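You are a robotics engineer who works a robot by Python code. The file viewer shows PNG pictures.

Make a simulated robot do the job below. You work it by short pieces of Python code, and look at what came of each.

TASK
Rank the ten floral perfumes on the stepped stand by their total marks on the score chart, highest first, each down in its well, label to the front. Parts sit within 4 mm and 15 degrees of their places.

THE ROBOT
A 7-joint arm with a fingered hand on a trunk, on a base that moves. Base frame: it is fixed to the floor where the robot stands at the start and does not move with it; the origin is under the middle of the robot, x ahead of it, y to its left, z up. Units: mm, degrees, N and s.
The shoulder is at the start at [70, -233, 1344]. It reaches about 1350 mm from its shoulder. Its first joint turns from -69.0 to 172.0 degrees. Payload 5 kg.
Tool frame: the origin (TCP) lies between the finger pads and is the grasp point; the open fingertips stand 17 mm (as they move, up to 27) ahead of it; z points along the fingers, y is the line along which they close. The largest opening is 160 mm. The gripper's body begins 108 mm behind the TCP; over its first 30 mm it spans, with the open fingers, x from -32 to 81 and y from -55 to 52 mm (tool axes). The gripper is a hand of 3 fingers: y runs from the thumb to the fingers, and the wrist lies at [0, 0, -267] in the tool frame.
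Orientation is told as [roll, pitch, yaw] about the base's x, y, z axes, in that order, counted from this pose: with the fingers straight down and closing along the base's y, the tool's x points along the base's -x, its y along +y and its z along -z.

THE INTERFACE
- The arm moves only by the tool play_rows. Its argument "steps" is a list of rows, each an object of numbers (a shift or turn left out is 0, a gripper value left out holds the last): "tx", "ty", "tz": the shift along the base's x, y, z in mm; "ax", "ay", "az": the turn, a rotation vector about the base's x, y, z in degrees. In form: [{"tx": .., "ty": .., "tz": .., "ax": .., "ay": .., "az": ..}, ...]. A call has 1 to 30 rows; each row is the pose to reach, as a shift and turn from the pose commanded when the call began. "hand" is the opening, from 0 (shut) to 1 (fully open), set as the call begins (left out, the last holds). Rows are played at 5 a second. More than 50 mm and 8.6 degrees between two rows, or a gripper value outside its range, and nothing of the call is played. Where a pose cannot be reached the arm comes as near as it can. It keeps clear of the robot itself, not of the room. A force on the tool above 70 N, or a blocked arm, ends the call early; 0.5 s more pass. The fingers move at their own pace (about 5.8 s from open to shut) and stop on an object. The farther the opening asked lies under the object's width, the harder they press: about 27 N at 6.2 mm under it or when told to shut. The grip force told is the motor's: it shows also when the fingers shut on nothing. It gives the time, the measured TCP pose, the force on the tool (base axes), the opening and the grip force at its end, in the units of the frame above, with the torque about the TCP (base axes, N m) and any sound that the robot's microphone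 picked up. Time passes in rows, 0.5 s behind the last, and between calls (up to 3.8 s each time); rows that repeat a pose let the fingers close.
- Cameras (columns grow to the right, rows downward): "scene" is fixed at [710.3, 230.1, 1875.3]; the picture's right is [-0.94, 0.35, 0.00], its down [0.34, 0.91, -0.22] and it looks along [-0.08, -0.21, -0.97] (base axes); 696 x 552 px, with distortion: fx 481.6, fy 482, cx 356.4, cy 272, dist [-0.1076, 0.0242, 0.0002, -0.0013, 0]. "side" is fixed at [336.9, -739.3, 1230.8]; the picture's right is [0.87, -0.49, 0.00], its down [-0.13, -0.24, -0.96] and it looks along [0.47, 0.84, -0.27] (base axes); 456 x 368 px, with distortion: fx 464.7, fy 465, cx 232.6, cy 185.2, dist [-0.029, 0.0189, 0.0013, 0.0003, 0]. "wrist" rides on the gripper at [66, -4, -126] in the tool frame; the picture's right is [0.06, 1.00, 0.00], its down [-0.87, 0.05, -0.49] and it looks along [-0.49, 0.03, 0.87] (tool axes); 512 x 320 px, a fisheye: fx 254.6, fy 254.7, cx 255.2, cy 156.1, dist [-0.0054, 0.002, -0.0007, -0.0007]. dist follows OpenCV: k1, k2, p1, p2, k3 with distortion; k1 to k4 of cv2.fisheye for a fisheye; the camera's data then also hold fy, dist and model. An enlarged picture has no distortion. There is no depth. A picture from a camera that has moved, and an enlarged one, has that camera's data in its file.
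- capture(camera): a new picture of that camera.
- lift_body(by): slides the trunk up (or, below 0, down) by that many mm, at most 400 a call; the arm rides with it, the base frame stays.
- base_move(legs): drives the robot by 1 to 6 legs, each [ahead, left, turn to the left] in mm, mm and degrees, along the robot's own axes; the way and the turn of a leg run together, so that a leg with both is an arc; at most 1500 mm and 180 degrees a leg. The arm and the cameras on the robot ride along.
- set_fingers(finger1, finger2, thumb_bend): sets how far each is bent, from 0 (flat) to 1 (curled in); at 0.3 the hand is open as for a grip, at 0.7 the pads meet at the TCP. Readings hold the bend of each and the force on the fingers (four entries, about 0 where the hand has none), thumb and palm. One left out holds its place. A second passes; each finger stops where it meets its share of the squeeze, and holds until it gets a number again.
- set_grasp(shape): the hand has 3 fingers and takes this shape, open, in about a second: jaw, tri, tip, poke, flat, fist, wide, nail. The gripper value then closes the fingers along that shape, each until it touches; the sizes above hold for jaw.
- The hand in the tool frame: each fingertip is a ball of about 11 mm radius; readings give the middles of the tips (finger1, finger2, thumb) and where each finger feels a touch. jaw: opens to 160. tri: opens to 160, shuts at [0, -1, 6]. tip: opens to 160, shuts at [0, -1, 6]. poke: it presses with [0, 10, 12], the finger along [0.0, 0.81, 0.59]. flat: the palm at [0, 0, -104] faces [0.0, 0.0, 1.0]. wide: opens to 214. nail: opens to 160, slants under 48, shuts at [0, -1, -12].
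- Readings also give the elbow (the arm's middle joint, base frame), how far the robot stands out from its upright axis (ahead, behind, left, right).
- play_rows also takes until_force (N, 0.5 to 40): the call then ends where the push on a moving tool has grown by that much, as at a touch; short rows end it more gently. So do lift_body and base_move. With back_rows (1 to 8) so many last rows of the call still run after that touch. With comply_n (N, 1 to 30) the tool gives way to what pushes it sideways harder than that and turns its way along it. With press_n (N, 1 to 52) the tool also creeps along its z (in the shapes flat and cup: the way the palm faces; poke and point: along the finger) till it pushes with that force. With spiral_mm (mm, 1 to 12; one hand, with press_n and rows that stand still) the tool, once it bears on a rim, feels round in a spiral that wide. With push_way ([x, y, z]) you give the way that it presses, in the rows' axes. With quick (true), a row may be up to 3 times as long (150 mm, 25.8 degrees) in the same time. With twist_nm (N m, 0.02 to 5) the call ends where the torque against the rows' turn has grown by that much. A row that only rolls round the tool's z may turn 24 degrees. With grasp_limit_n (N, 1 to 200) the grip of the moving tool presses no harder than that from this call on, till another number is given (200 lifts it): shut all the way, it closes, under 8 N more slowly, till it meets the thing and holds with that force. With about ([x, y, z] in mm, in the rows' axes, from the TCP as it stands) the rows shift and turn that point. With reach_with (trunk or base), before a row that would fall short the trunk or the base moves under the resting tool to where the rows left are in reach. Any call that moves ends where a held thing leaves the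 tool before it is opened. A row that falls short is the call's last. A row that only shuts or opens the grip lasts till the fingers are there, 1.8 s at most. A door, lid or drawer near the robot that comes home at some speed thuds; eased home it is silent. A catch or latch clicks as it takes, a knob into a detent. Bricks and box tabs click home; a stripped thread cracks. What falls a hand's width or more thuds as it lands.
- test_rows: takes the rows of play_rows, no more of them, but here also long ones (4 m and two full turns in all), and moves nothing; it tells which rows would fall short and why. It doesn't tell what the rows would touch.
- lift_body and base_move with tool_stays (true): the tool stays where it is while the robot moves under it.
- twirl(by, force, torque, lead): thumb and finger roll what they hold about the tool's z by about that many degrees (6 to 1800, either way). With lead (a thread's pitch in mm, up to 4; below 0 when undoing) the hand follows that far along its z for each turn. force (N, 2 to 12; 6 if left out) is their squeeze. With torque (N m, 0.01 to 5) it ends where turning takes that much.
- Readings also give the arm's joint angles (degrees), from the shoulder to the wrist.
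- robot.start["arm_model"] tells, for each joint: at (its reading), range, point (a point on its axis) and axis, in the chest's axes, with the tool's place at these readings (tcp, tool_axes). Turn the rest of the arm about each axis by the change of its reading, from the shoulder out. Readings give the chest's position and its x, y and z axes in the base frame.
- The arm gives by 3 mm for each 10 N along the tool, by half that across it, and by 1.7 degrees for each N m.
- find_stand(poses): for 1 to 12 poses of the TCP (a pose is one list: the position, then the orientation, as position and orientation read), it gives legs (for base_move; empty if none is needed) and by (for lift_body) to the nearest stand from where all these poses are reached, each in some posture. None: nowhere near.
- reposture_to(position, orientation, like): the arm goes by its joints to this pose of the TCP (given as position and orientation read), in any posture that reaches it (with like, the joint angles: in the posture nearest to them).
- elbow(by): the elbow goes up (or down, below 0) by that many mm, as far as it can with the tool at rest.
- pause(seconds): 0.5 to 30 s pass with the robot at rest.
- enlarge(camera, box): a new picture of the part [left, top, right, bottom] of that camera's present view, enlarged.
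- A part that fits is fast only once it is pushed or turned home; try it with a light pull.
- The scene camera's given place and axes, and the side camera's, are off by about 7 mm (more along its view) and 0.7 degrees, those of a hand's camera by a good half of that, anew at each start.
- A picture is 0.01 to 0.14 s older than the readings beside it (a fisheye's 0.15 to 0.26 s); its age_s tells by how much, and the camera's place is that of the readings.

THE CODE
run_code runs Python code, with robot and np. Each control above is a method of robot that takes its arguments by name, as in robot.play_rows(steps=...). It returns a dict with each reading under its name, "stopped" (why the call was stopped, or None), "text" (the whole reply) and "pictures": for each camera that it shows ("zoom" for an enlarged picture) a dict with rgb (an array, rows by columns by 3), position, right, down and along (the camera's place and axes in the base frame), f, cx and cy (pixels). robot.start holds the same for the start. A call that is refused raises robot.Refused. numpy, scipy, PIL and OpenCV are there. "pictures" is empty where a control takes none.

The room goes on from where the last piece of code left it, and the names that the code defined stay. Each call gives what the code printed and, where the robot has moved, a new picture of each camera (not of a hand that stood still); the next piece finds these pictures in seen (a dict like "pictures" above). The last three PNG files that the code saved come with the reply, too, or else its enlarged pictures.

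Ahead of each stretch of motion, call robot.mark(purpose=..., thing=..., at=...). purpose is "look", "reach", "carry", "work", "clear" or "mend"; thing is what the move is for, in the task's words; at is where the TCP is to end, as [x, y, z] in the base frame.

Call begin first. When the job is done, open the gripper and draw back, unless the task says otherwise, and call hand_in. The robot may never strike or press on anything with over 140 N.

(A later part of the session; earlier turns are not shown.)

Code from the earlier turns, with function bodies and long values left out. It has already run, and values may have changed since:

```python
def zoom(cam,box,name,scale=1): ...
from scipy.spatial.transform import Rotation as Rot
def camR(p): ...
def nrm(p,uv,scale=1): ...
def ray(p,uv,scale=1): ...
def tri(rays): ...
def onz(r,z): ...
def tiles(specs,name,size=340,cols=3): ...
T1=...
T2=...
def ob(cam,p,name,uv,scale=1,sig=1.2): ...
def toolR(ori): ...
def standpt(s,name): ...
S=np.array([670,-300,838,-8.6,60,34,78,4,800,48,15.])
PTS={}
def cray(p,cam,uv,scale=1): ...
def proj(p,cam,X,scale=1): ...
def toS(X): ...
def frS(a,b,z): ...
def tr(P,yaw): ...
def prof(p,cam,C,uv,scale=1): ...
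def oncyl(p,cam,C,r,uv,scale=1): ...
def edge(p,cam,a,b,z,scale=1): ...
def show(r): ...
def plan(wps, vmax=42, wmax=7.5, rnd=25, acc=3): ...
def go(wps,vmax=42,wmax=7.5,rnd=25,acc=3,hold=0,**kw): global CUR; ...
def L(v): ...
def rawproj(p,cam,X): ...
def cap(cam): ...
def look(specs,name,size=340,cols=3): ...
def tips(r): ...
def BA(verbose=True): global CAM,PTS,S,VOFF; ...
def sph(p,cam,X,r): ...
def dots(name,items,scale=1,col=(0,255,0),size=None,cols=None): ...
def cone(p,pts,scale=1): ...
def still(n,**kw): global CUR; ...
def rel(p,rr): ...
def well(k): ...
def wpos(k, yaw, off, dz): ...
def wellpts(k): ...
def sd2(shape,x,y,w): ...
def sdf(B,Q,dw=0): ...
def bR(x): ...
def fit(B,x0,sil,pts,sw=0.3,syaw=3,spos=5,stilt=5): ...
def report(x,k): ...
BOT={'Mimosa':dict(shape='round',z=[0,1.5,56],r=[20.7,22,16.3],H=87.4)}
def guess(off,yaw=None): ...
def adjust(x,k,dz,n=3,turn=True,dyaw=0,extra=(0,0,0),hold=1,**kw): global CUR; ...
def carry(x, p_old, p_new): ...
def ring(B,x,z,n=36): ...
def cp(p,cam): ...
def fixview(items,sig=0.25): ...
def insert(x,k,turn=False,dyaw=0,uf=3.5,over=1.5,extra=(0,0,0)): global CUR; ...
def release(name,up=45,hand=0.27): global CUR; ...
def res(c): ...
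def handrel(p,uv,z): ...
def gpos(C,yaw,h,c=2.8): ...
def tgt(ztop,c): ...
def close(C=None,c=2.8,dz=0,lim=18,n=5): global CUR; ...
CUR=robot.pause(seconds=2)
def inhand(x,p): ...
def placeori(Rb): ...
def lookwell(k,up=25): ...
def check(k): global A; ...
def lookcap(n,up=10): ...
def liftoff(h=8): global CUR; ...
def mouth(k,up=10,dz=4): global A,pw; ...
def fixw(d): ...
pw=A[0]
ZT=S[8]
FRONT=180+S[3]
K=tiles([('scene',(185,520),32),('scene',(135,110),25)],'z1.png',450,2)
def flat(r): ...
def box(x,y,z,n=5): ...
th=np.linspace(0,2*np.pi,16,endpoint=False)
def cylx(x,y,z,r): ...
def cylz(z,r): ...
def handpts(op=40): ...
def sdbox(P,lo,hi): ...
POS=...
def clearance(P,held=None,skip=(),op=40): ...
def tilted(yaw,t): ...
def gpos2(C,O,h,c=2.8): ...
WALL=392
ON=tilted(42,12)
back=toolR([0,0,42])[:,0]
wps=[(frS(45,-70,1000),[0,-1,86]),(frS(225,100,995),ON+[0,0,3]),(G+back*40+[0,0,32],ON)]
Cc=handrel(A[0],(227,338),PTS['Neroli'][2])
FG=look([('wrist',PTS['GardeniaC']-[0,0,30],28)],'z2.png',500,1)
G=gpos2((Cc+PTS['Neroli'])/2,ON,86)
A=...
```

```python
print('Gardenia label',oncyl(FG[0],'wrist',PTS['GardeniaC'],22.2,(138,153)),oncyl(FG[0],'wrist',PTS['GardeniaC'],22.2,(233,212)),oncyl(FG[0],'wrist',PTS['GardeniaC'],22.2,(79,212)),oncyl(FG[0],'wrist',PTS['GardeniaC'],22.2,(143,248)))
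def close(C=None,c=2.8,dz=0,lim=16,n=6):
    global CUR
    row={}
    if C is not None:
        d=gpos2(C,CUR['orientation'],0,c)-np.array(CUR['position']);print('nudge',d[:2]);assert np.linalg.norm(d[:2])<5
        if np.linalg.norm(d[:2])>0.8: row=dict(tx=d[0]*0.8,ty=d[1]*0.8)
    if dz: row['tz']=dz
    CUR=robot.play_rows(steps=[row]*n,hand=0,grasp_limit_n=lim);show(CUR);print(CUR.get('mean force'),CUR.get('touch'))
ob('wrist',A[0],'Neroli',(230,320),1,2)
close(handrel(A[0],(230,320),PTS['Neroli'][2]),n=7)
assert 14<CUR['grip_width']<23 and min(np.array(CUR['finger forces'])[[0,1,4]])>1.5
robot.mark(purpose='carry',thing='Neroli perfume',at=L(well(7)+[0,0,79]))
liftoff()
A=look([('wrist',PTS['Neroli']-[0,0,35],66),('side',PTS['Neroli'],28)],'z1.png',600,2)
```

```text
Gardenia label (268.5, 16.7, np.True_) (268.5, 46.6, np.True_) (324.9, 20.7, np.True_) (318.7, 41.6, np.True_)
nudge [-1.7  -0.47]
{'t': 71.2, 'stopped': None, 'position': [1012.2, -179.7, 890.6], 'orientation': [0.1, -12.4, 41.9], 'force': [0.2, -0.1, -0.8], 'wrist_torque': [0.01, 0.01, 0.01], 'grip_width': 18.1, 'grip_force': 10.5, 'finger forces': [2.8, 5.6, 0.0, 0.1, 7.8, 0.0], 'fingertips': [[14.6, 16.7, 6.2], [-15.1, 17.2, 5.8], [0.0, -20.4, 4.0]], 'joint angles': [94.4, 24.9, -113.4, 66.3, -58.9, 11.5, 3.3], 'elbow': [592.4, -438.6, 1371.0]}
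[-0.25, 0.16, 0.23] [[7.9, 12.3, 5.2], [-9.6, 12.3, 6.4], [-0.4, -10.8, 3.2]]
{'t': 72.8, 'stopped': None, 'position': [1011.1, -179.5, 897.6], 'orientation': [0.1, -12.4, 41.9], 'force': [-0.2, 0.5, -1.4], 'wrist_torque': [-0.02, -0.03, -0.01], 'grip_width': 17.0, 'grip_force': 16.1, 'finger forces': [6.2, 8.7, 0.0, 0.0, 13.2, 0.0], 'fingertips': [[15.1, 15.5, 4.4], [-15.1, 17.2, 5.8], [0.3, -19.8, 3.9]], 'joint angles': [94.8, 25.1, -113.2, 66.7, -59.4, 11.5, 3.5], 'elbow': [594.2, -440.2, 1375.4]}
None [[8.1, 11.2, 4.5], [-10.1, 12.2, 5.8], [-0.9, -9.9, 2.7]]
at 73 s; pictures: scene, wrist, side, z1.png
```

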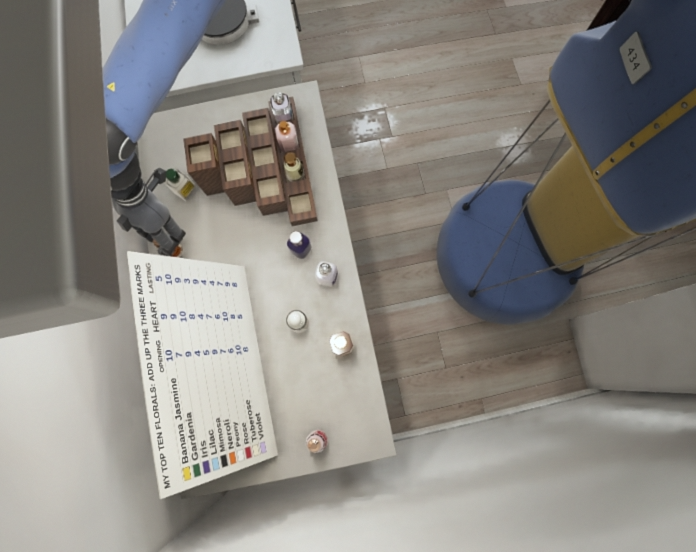

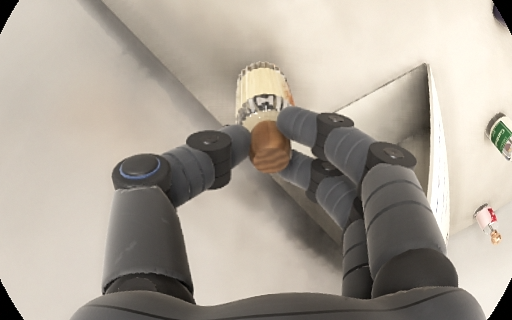

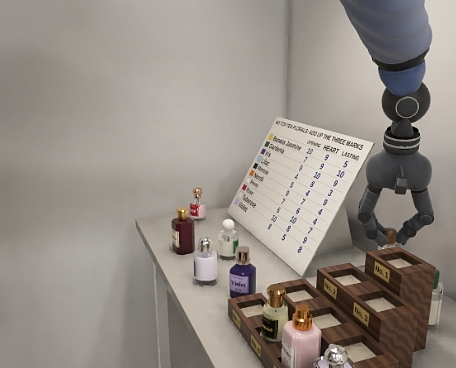

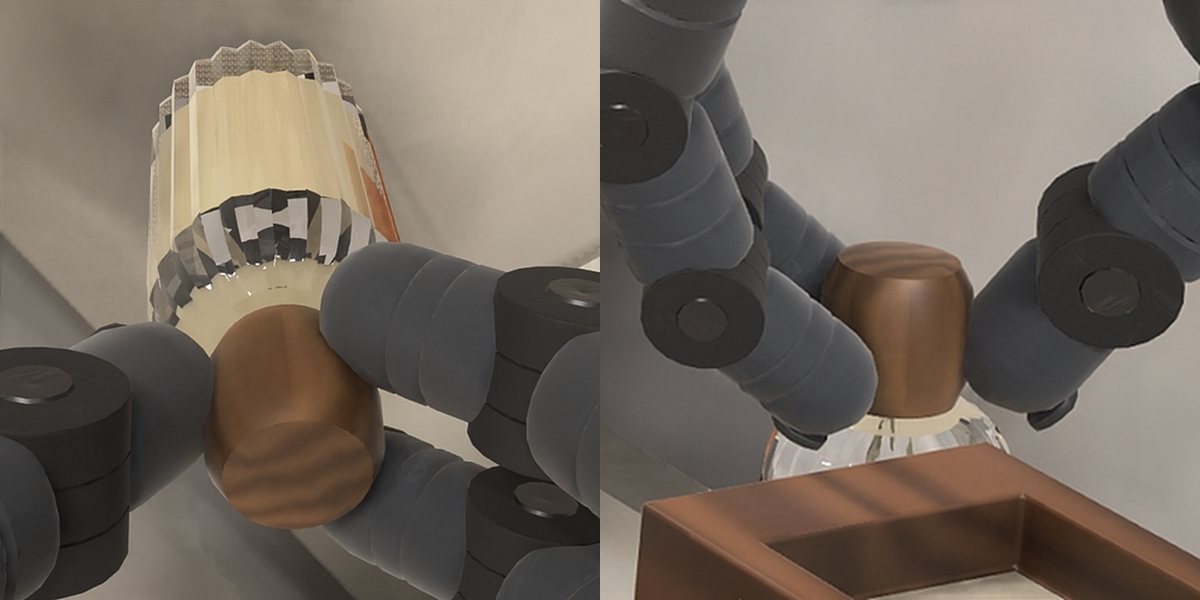

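```python
BOT['Neroli']=dict(shape='round',z=[0,1,60,66,71],r=[21.3,22,22,20.5,16],H=100.3)
x=fit(BOT['Neroli'],np.r_[PTS['Neroli'][:2],ZT+7,0,0,112],[(A[0],[(160,102),(175,79),(195,61),(221,47),(251,40),(281,41),(309,50),(333,65),(350,84),(150,200),(147,280)]),(A[1],[(761,475)])],[(A[0],(0,0,100.3),(297,474)),(A[1],(0,0,100.3),(899,260))])
print(oncyl(A[0],'wrist',x[:3]+bR(x)@[0,0,20],22.2,(344,142)))
OFF,Rb=inhand(x,A[0]);O=placeori(Rb);print(OFF,O)
assert abs(O[0])<7 and abs(O[1]+12)<7 and abs(O[2]-101)<6
H=wpos(7,O,OFF,12);p=np.array(CUR['position']);o=np.array(CUR['orientation'])
wps=[(p+back*25+[0,0,14],o),(p+back*60+[0,0,60],o+[0,0,3]),(frS(170,140,995),o+[0,0,20]),([H[0],H[1],995],O),(H,O)]
kw=dict(vmax=28,rnd=12,acc=4)
assert clearance(plan(wps,**kw)[1],held=(OFF,Rb),skip=['Neroli'],op=18)>7
r=go(wps,hold=2,**kw)
print(r.get('mean force'),r.get('touch'))
def lookwell(k,up=25,hs=36):
    return look([('wrist',well(k)+[0,0,55],60),('side',well(k)+[0,0,up],hs)],'z1.png',700,2)
A=lookwell(7,50,48);dots('z1.png',[(a,a['cam'],wellpts(7)) for a in A])
```

```text
pose [1012.96 -180.93  807.44   -2.67   -1.94  112.      0.51] sd [0.21 0.27 0.4  0.35 0.27 3.   0.19]
res mm [ 0.03  0.09  0.07  0.09  0.06  0.02 -0.1  -0.09 -0.14 -0.24  0.04  0.86] [-1.32 -0.19 -0.92  0.31 -0.01  0.62]
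(190.2, 43.1, np.True_)
[17.87 -1.23 87.23] [  3.42 -12.69 100.37]
{'hand-wall': 28, 'hand-chart': 19, 'hand-Mimosa': 33, 'bottle-stand': 8, 'bottle-Mimosa': 31}
21 rows
{'t': 77.0, 'stopped': None, 'position': [706.2, -178.3, 933.8], 'orientation': [3.6, -12.6, 100.4], 'force': [0.0, 0.0, -2.2], 'wrist_torque': [0.01, -0.04, 0.0], 'grip_width': 16.4, 'grip_force': 15.7, 'finger forces': [5.8, 8.9, 0.1, 0.1, 12.7, 0.1], 'fingertips': [[14.9, 15.4, 5.6], [-15.1, 17.2, 5.8], [0.3, -19.8, 3.9]], 'joint angles': [105.0, 40.9, -118.7, 108.6, -60.4, 14.5, -33.6], 'elbow': [503.2, -573.8, 1444.0]}
[0.07, -0.47, -1.87] [[7.3, 10.6, 6.3], [-10.0, 12.1, 5.3], [-0.6, -10.2, 3.3]]
at 77 s; pictures: scene, wrist, side, z1.png
```

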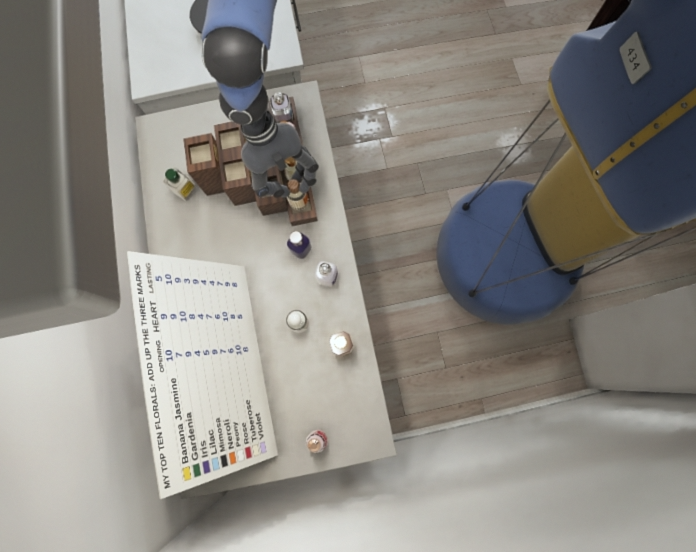

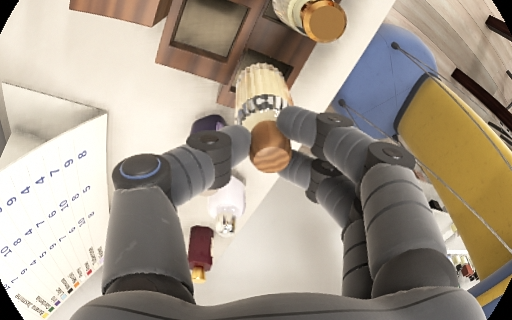

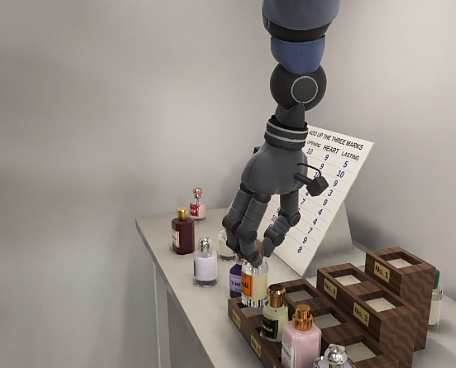

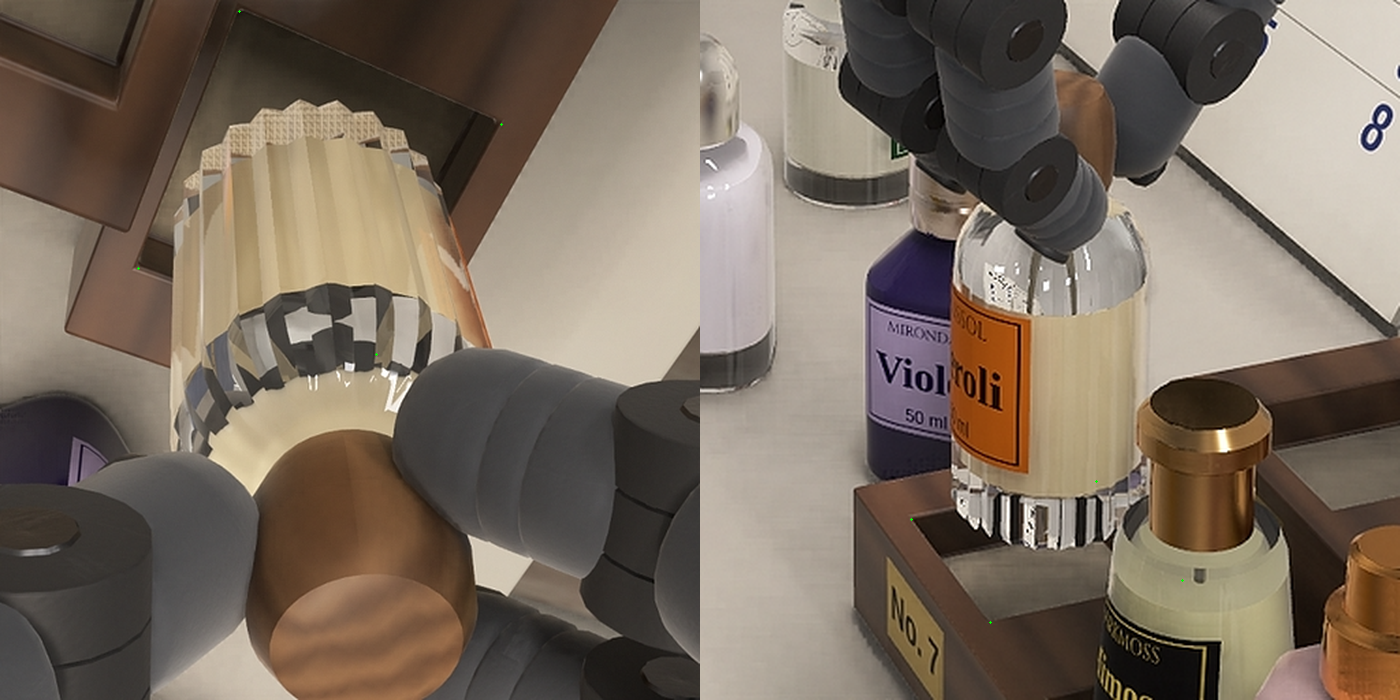

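```python
fixw({'w7BR':(238,9),'w7FR':(502,123),'w7BL':(135,269),'4BL':(65,329),'3FL':(130,231)})
x=fit(BOT['Neroli'],guess(OFF),[(A[0],[(185,181),(202,150),(229,125),(261,108),(298,100),(337,100),(373,110),(403,130),(426,157),(173,300),(170,400)]),(A[1],[(951,300),(951,490),(958,517),(985,537),(1022,547),(1060,550),(1098,547),(1151,260),(1146,360)])],[(A[0],(0,0,100.3),(366,642))])
report(x,7)
e=[oncyl(A[1],'side',x[:3]+bR(x)@[0,0,h],22.4,uv)[0] for h,uv in [(56,(1030,321)),(20,(1028,474))]];print('label edge',e)
x[5]=np.mean(e)-55
assert np.linalg.norm((x[:3]-well(7))[:2])<8 and abs(x[5]-FRONT)<10
def mouth(k,up=10,hs=36,dz=4):
    global A,pw
    pw=A[0];adjust(x,k,dz,turn=np.hypot(x[3],x[4])>1,dyaw=(FRONT-x[5]) if abs(FRONT-x[5])>0.7 else 0,until_force=4)
    A=look([('wrist',well(k)+[0,0,10],56),('side',well(k)+[0,0,up],hs)],'z1.png',560,2);report(carry(x,pw,A[0]),k)
    dots('z1.png',[(a,a['cam'],wellpts(k)) for a in A])
mouth(7,25,36)
```

```text
view fix [ 0.17  0.5   0.05  0.01  0.04 -0.1 ]
pose [ 701.88 -175.92  842.75    0.47    0.33  171.3    -0.12] sd [0.12 0.15 0.21 0.22 0.15 3.   0.09]
res mm [-0.    0.23  0.14  0.06 -0.13 -0.    0.15  0.07  0.04 -0.01  0.04  0.4  -0.14  0.11 -0.16 -0.47 -0.37  0.19 -0.16 -0.67] [-0.31 -0.16 -0.02]
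base rel. well (a,b,z): [ 0.95  1.26 11.2 ] tilt [0.47 0.33] yaw err 1.6768808563938364e-12
label edge [225.2, 225.8]
{'t': 78.3, 'stopped': None, 'position': [704.8, -179.3, 926.9], 'orientation': [3.3, -12.4, 101.3], 'force': [0.5, 0.5, -1.8], 'wrist_torque': [0.03, 0.03, 0.0], 'grip_width': 16.4, 'grip_force': 15.9, 'finger forces': [5.7, 8.9, 0.0, 0.0, 12.7, 0.0], 'fingertips': [[14.9, 15.4, 5.6], [-15.1, 17.2, 5.8], [0.3, -19.8, 3.9]], 'joint angles': [104.5, 40.9, -118.9, 108.6, -60.1, 13.9, -34.6], 'elbow': [507.4, -577.5, 1437.6]}
base rel. well (a,b,z): [0.69 0.58 4.95] tilt [0.5  0.18] yaw err -0.1035511812468144
at 78 s; pictures: scene, wrist, side, z1.png
```

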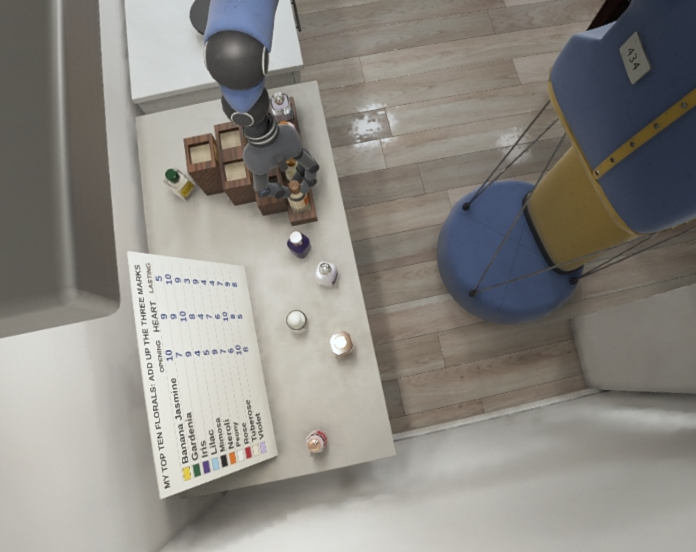

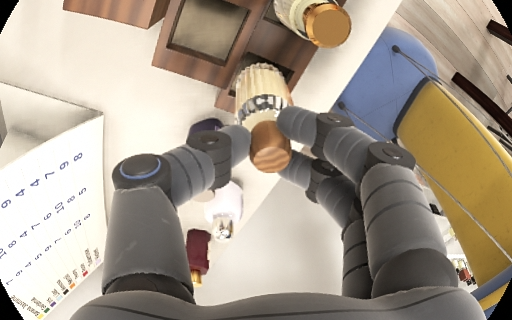

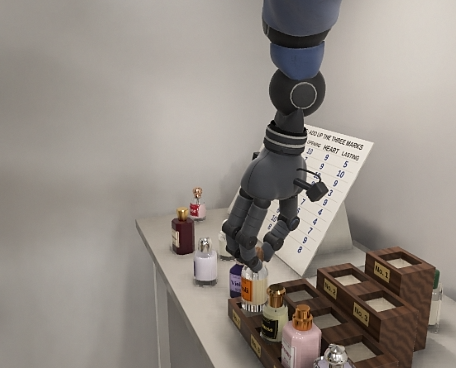

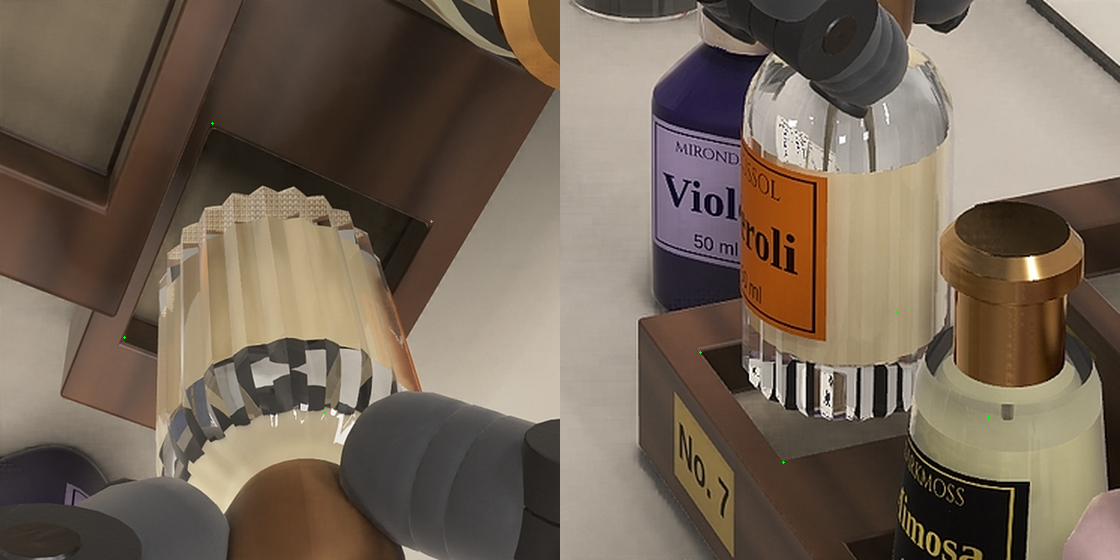

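```python
fixw({'w7BR':(212,126),'w7FR':(432,224),'w7BL':(121,343),'4BL':(60,396),'3FL':(115,316),'w4FL':(104,208)})
x=carry(x,pw,A[0]);report(x,7);pw=A[0]
assert np.linalg.norm((x[:3]-well(7))[:2])<3
insert(x,7,over=2.5,uf=4);check(7)
```

```text
view fix [ 0.54 -0.47  1.21  0.11 -0.03  0.  ]
base rel. well (a,b,z): [0.22 0.43 3.56] tilt [0.4  0.13] yaw err -0.12138286674135657
{'t': 80.5, 'stopped': "stopped in row 7: the force on the tool changed by as much as was asked; the commanded pose now lies on the row's line, as far along as the tool got", 'position': [703.1, -178.6, 911.5], 'orientation': [3.3, -12.4, 101.3], 'force': [-0.8, 0.0, -0.8], 'wrist_torque': [-0.02, 0.04, 0.02], 'grip_width': 17.4, 'grip_force': 15.8, 'finger forces': [6.4, 9.9, 0.1, 0.0, 14.1, 0.1], 'fingertips': [[14.9, 16.6, 5.2], [-15.1, 17.2, 5.8], [0.3, -19.8, 3.9]], 'joint angles': [103.2, 40.7, -119.1, 108.2, -59.5, 12.9, -35.0], 'elbow': [507.8, -576.0, 1428.6]}
base rel. well (a,b,z): [ -1.92  -0.15 -11.49] tilt [0.48 0.32] yaw err 0.03035789756114582
at 80 s; pictures: scene, wrist, side, z1.png
```

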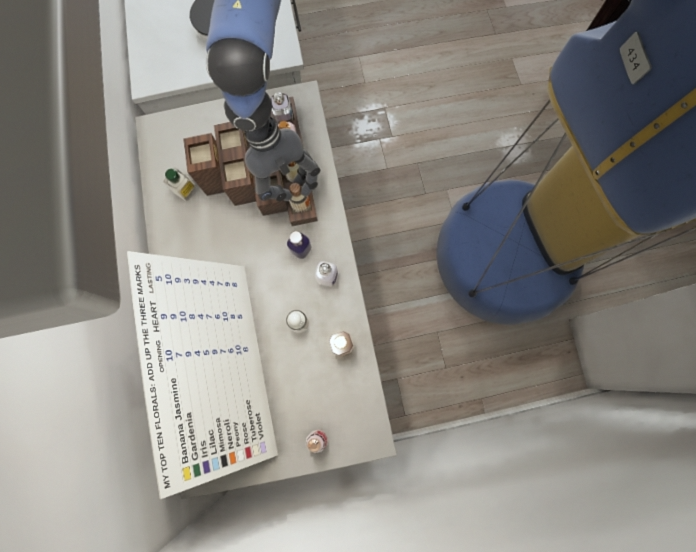

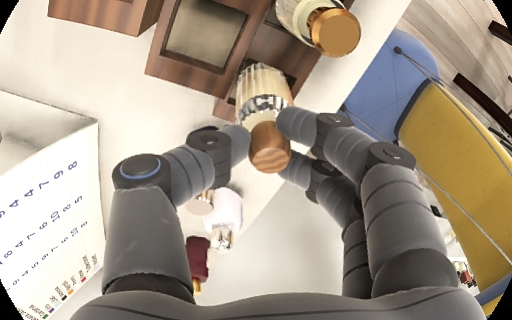

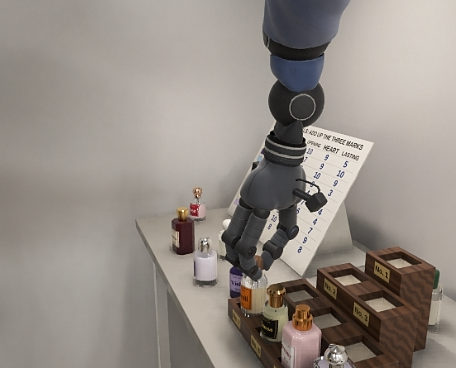

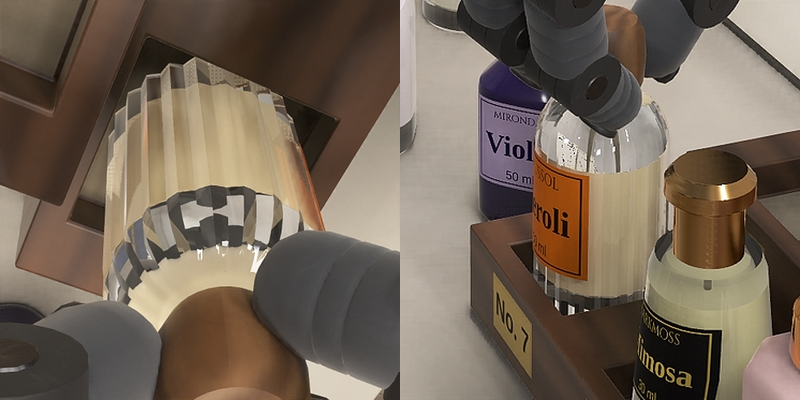

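```python
POS['Neroli']=well(7)-[0,0,S[10]]
release('Neroli',up=45,hand=0.25)
YG=58;G=gpos(PTS['Violet'],YG,82);p=np.array(CUR['position'])
robot.mark(purpose='reach',thing='Violet perfume',at=L(G))
wps=[(G+[-4,-12,72],[0,-2,YG+7]),(G+[0,0,30],YG)]
P=plan(wps,vmax=30)[1]
assert clearance(np.vstack([P,np.r_[G,0,0,YG]]),skip=['Violet'])>8
r=go(wps,vmax=30,hold=2)
A=lookcap('Violet');dots('z1.png',[(a,a['cam'],PTS['Violet']) for a in A])
```

```text
{'t': 83.4, 'stopped': None, 'position': [705.0, -178.8, 957.2], 'orientation': [3.3, -12.5, 101.3], 'force': [-0.3, 0.8, -0.3], 'wrist_torque': [0.0, 0.01, 0.02], 'grip_width': 41.2, 'grip_force': 0.0, 'finger forces': [0.1, 0.1, 0.0, 0.0, 0.1, 0.0], 'fingertips': [[15.0, 30.6, 6.2], [-14.1, 29.7, 6.7], [0.2, -32.0, 5.1]], 'joint angles': [106.1, 41.5, -117.2, 109.3, -62.3, 15.5, -34.2], 'elbow': [498.3, -582.2, 1450.0]}
{'hand-Neroli': 19, 'hand-Iris': 16}
11 rows
{'t': 85.7, 'stopped': None, 'position': [736.7, -86.1, 914.4], 'orientation': [0.0, 0.0, 57.9], 'force': [0.0, 0.0, -0.6], 'wrist_torque': [-0.01, -0.02, 0.0], 'grip_width': 41.2, 'grip_force': 0.0, 'finger forces': [0.0, 0.0, 0.1, 0.0, 0.0, 0.0], 'fingertips': [[15.0, 30.6, 6.2], [-14.1, 29.7, 6.7], [0.2, -32.0, 5.1]], 'joint angles': [101.3, 26.5, -114.6, 104.3, -68.9, 4.8, 18.7], 'elbow': [581.9, -459.1, 1430.6]}
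at 86 s; pictures: scene, wrist, side, z1.png
```

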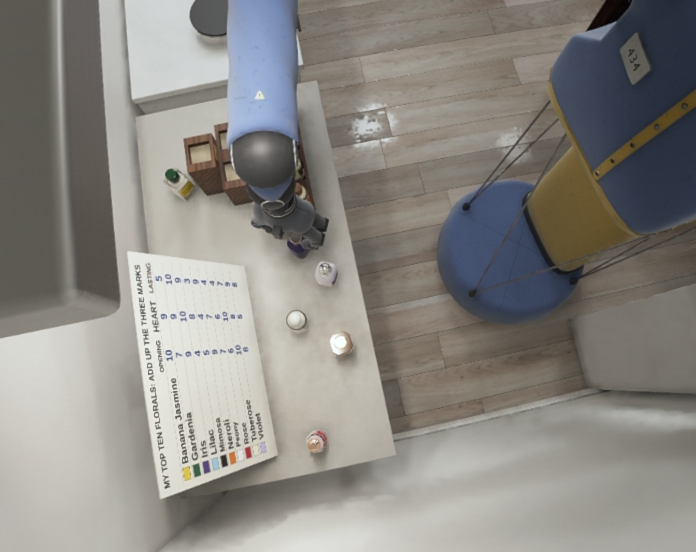

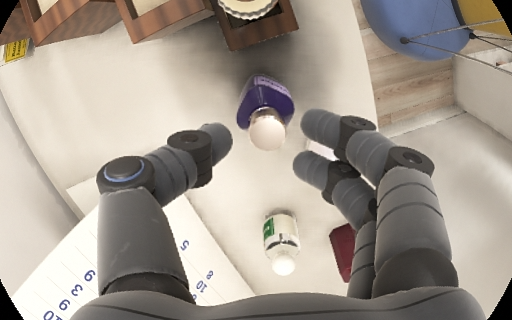

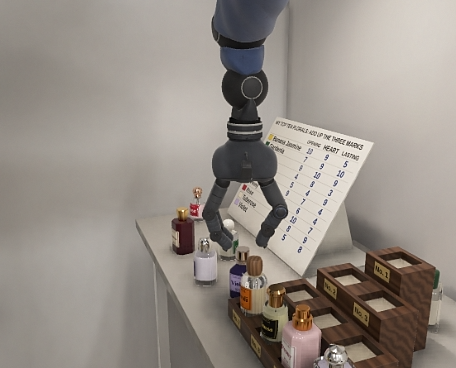

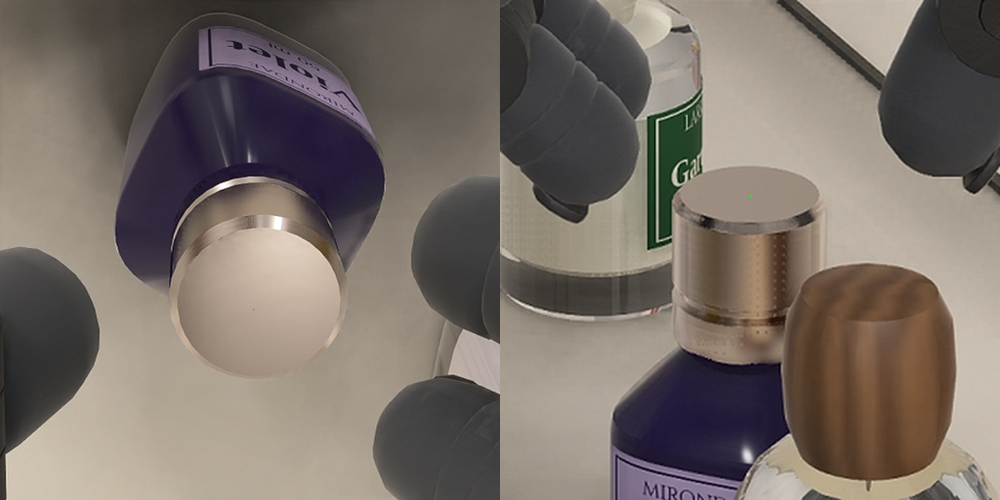

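```python
def down(n,uv,h,c=2.8,O=None,hand=0.22):
    global A,G
    ob('wrist',A[0],n,uv,1,2)
    Cc=handrel(A[0],uv,PTS[n][2]);print(Cc,PTS[n])
    O=[0,0,YG] if O is None else O
    G=gpos2(Cc*0.7+PTS[n]*0.3,O,h,c)
    go([(G,O)],vmax=14,acc=2,hand=hand,hold=1)
    A=look([('wrist',PTS[n]-[0,0,10],45),('side',PTS[n]-[0,0,10],24)],'z1.png',420,2);print(G,tgt(PTS[n][2],c))
down('Violet',(259,303),82)
```

```text
[735.4  -83.62 893.  ] [735.11 -83.85 893.  ]
5 rows
{'t': 86.9, 'stopped': None, 'position': [736.0, -83.7, 889.1], 'orientation': [0.0, 0.1, 58.0], 'force': [0.1, -0.4, 0.5], 'wrist_torque': [0.0, -0.04, -0.04], 'grip_width': 34.5, 'grip_force': 0.2, 'finger forces': [0.1, 0.1, 0.0, 0.1, 0.0, 0.0], 'fingertips': [[15.4, 28.1, 5.5], [-14.9, 27.8, 5.7], [-0.1, -29.1, 5.4]], 'joint angles': [99.4, 26.0, -115.0, 103.4, -68.0, 3.2, 18.3], 'elbow': [582.9, -450.1, 1412.7]}
[737.58 -85.34 887.4 ] [223.15 251.17]
at 87 s; pictures: scene, wrist, side, z1.png
```

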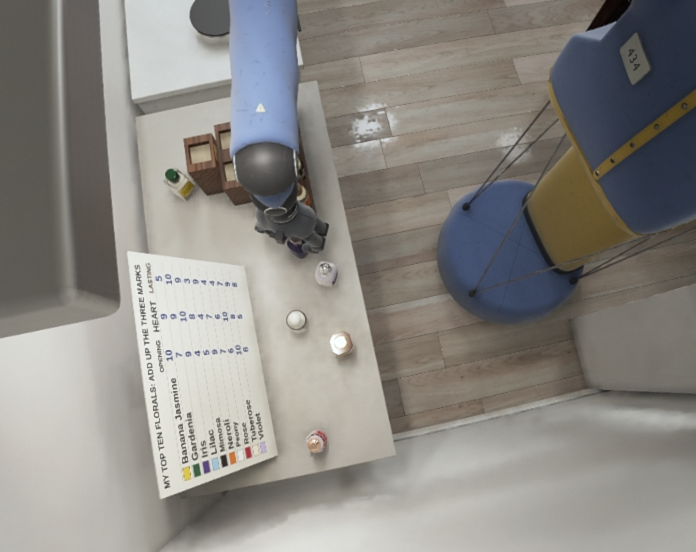

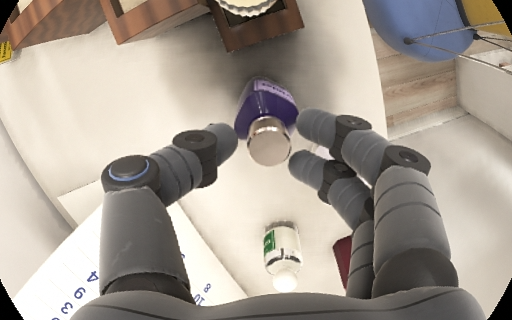

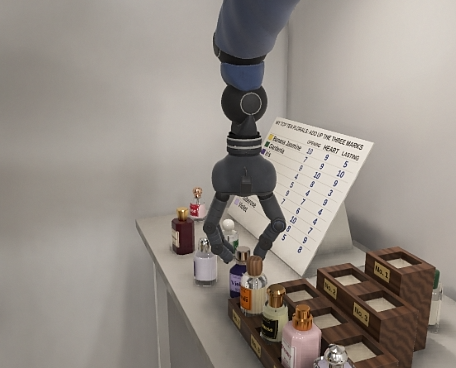

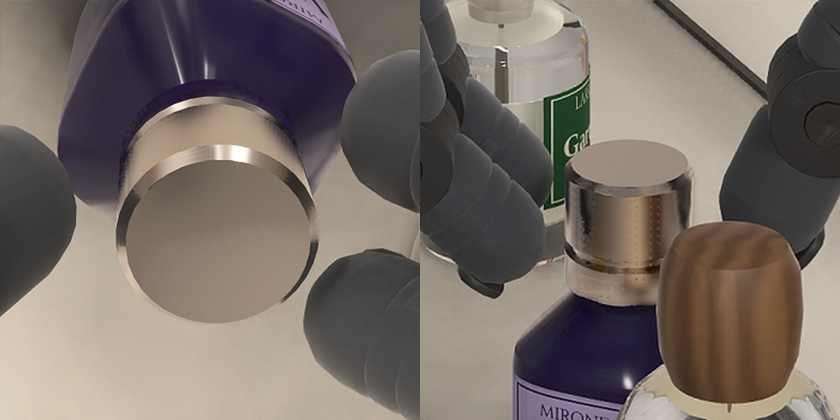

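```python
def grab(n,uv,k,name,c=2.8,dz=0,lim=15,wr=(13,23)):
    global A
    ob('wrist',A[0],n,uv,1,2)
    close(handrel(A[0],uv,PTS[n][2]),c,dz,lim,n=6)
    assert wr[0]<CUR['grip_width']<wr[1] and min(np.array(CUR['finger forces'])[[0,1,4]])>1.2
    robot.mark(purpose='carry',thing=name+' perfume',at=L(well(k)+[0,0,CUR['position'][2]-ZT-S[10]]))
    liftoff()
    p=np.array(CUR['position'])
    A=look([('wrist',p-[0,0,32],60),('side',p-[0,0,40],32)],'z1.png',560,2)
grab('Violet',(218,241),6,'Violet')
```

```text
nudge [-0.08 -1.65]
{'t': 88.6, 'stopped': None, 'position': [735.1, -85.0, 888.5], 'orientation': [0.0, 0.1, 58.0], 'force': [0.1, 0.2, -0.1], 'wrist_torque': [0.01, 0.0, 0.02], 'grip_width': 15.2, 'grip_force': 11.1, 'finger forces': [3.9, 6.1, 0.0, 0.0, 10.0, 0.1], 'fingertips': [[15.1, 17.2, 5.8], [-15.0, 19.4, 5.9], [0.1, -19.3, 4.5]], 'joint angles': [99.4, 26.2, -115.1, 103.5, -67.9, 3.1, 18.1], 'elbow': [582.7, -448.9, 1412.4]}
[0.15, -0.34, 0.25] [[8.0, 12.2, 6.6], [-10.0, 12.7, 5.8], [-0.9, -10.3, 4.4]]
{'t': 90.3, 'stopped': None, 'position': [736.7, -85.9, 896.7], 'orientation': [0.0, 0.1, 58.0], 'force': [-0.3, -0.6, -1.8], 'wrist_torque': [-0.01, 0.0, 0.0], 'grip_width': 14.5, 'grip_force': 15.0, 'finger forces': [5.8, 8.5, 0.1, 0.0, 13.9, 0.0], 'fingertips': [[15.1, 17.2, 5.8], [-15.0, 19.4, 5.9], [0.1, -19.3, 4.5]], 'joint angles': [100.0, 26.2, -115.2, 103.7, -67.9, 3.6, 18.3], 'elbow': [583.8, -450.3, 1419.2]}
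None [[8.7, 11.9, 5.5], [-10.2, 13.0, 5.1], [-1.3, -10.0, 5.0]]
at 90 s; pictures: scene, wrist, side, z1.png
```

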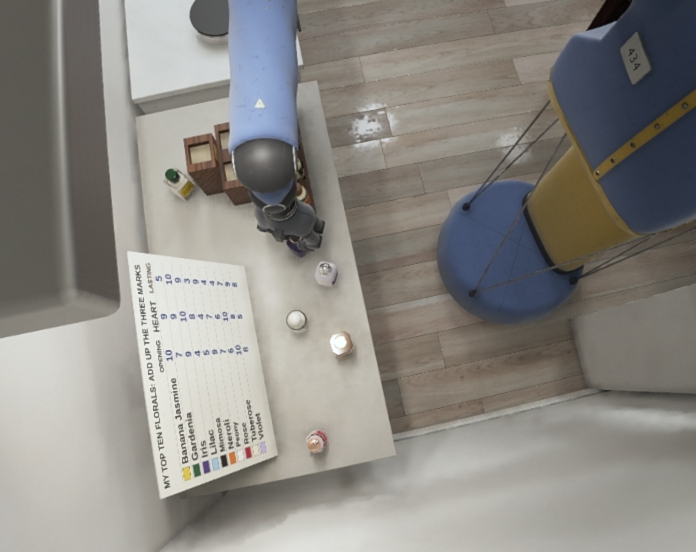

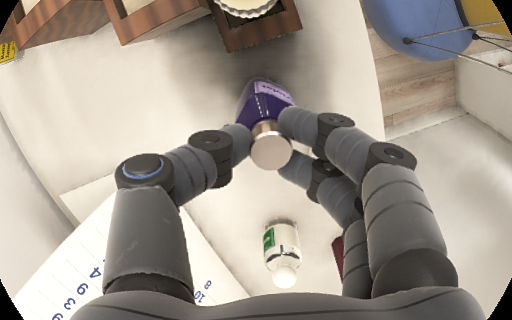

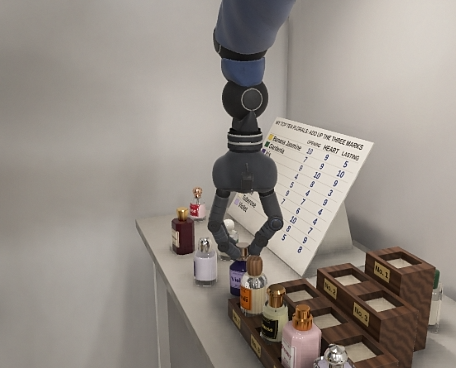

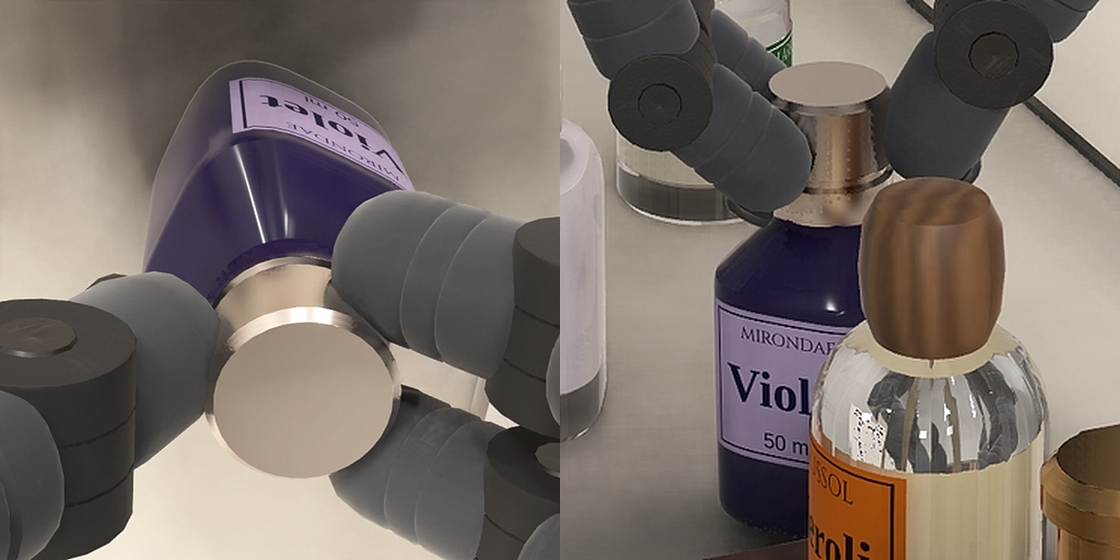

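```python
BOT['Violet']=dict(shape=('sup',4),z=[0,1.5,52,65],r=[21,22,22,13],H=93.1)
x=fit(BOT['Violet'],np.r_[PTS['Violet'][:2],ZT+7,0,0,219.4],[(A[0],[(205,82),(228,63),(255,60),(305,72),(352,98),(380,124),(405,170),(170,140),(152,185),(145,260)]),(A[1],[(714,290),(719,490),(730,517),(765,532),(805,539)])],[(A[0],(0,0,93.1),(303,399)),(A[1],(0,0,93.1),(829,84))])
def tocarry(n,k,zc,oy,via=(),vmax=34,wmax=7.5,ot=(0,0),rb=24,up=50,hs=48,lift=(0,0,0)):
    global OFF,Rb,A
    OFF,Rb=inhand(x,A[0]);O=placeori(Rb);O[2]+=360*round((oy-O[2])/360);print(OFF,O)
    assert abs(O[0]-ot[0])<7 and abs(O[1]-ot[1])<7 and abs(O[2]-oy)<8
    H=wpos(k,O,OFF,12);p=np.array(CUR['position']);o=np.array(CUR['orientation']);dy=np.array([0,0,np.clip((O[2]-o[2])*0.1,-12,12)])
    wps=[([p[0]+lift[0],p[1]+lift[1],zc+lift[2]],o+dy)]+list(via)+[([H[0]-3,H[1],zc],O),(H,O)]
    kw=dict(vmax=vmax,wmax=wmax,rnd=13,acc=3.5)
    assert clearance(plan(wps,**kw)[1],held=(OFF,Rb,rb),skip=[n],op=18)>5
    r=go(wps,hold=2,**kw);print(r.get('mean force'),r.get('touch'))
    A=lookwell(k,up,hs);dots('z1.png',[(a,a['cam'],wellpts(k)) for a in A])
tocarry('Violet',6,1035,10)
```

```text
pose [735.3  -86.09 808.18  -1.28  -0.54 214.22  -0.29] sd [0.25 0.32 0.24 0.27 0.19 1.15 0.16]
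res mm [-0.13 -0.36 -0.57  0.67  0.54 -0.37 -0.38  0.48  0.18 -0.42  0.06  0.09  0.05  0.25 -0.04] [-0.27 -0.16 -0.14  0.21 -0.03  0.2 ]
[ 0.05  1.86 87.92] [ 1.05 -0.71 15.06]
{'hand-Iris': 27, 'bottle-stand': 7, 'bottle-Neroli': 28, 'bottle-Mimosa': 29, 'bottle-Peony': 25, 'bottle-Lilac': 25}
20 rows
{'t': 94.3, 'stopped': None, 'position': [732.6, -382.1, 966.5], 'orientation': [0.9, -0.8, 14.9], 'force': [0.7, -0.4, -2.4], 'wrist_torque': [0.0, 0.01, -0.01], 'grip_width': 14.5, 'grip_force': 15.1, 'finger forces': [5.9, 8.5, 0.0, 0.1, 14.1, 0.1], 'fingertips': [[15.1, 17.2, 5.8], [-15.0, 19.4, 5.9], [0.1, -19.3, 4.5]], 'joint angles': [110.4, 52.4, -121.3, 106.4, -71.3, 7.7, 37.0], 'elbow': [422.9, -656.8, 1455.7]}
[0.0, 0.28, -1.52] [[8.4, 12.2, 6.2], [-10.8, 12.8, 6.2], [-1.0, -10.5, 5.4]]
at 94 s; pictures: scene, wrist, side, z1.png
```

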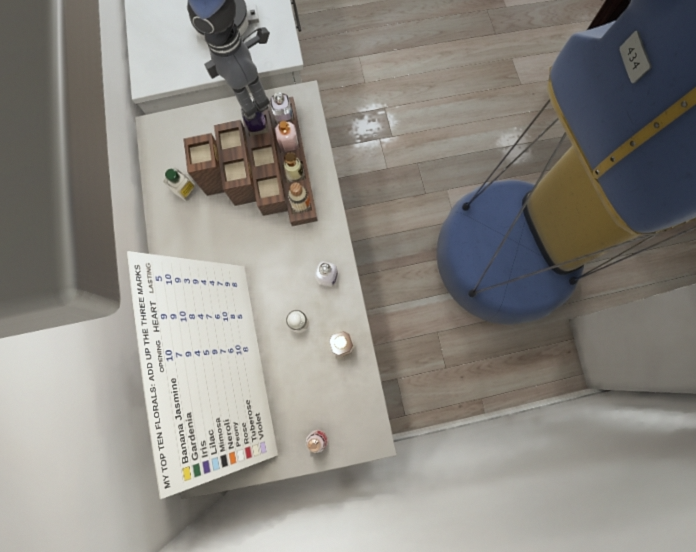

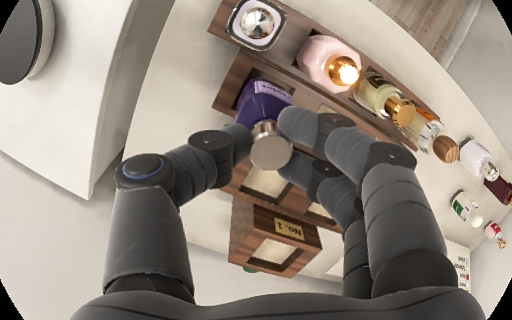

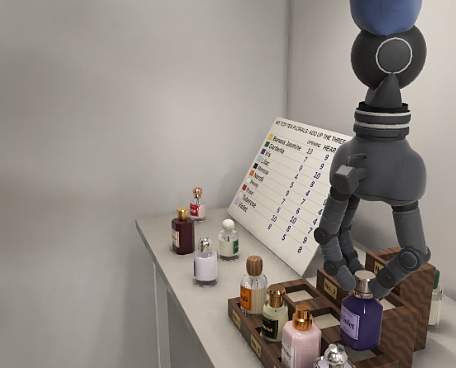

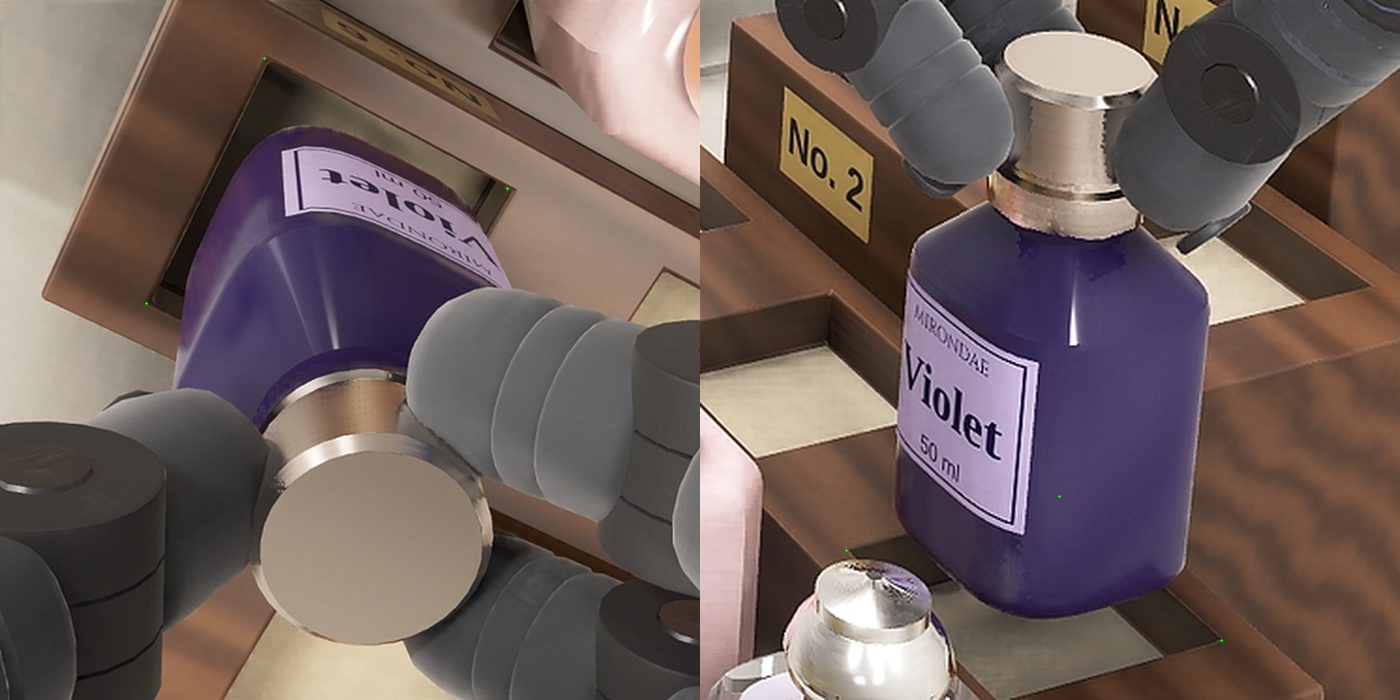

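```python
fixw({'w6FR':(268,58),'w6FL':(514,189),'w6BR':(150,305),'3BR':(42,296),'w5FR':(664,269)})
x=fit(BOT['Violet'],guess(OFF),[(A[0],[(252,149),(280,129),(315,125),(375,142),(432,176),(462,200),(500,265),(215,210),(187,280),(175,370)]),(A[1],[(908,270),(896,500),(903,532),(940,572),(990,604),(1040,618),(1110,608),(1165,586),(1187,555),(1209,310)])],[(A[0],(0,0,93.1),(371,547)),(A[1],(0,0,93.1),(1079,64))])
report(x,6)
assert np.linalg.norm((x[:3]-well(6))[:2])<7 and abs(x[5]-FRONT)<8
mouth(6,15,36)
```

```text
view fix [-0.41 -0.18  0.74 -0.   -0.06 -0.09]
pose [ 733.05 -378.21  877.53   -0.08    0.27  172.02   -0.6 ] sd [0.22 0.19 0.21 0.17 0.2  0.82 0.12]
res mm [-0.1  -0.39 -0.24  0.74  0.13 -0.25  0.04  0.35  0.02 -0.11  0.18 -0.49  0.41  0.63 -0.39 -0.18  0.38 -0.04  0.03 -0.3 ] [-0.    0.11  0.03 -0.03 -0.15 -0.27]
base rel. well (a,b,z): [ 0.59  0.26 10.96] tilt [-0.08  0.27] yaw err 0.7207556737554057
{'t': 95.3, 'stopped': None, 'position': [732.6, -383.3, 960.2], 'orientation': [1.1, -0.7, 14.5], 'force': [0.2, 0.2, -1.7], 'wrist_torque': [0.0, 0.0, -0.01], 'grip_width': 14.5, 'grip_force': 14.8, 'finger forces': [5.9, 8.5, 0.0, 0.0, 14.0, 0.0], 'fingertips': [[15.1, 17.2, 5.8], [-15.0, 19.4, 5.9], [0.1, -19.3, 4.5]], 'joint angles': [109.9, 52.5, -121.3, 106.3, -71.0, 7.3, 37.3], 'elbow': [423.5, -660.8, 1452.1]}
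base rel. well (a,b,z): [ 0.85 -1.7   3.82] tilt [0.08 0.33] yaw err 0.2701084456758167
at 95 s; pictures: scene, wrist, side, z1.png
```

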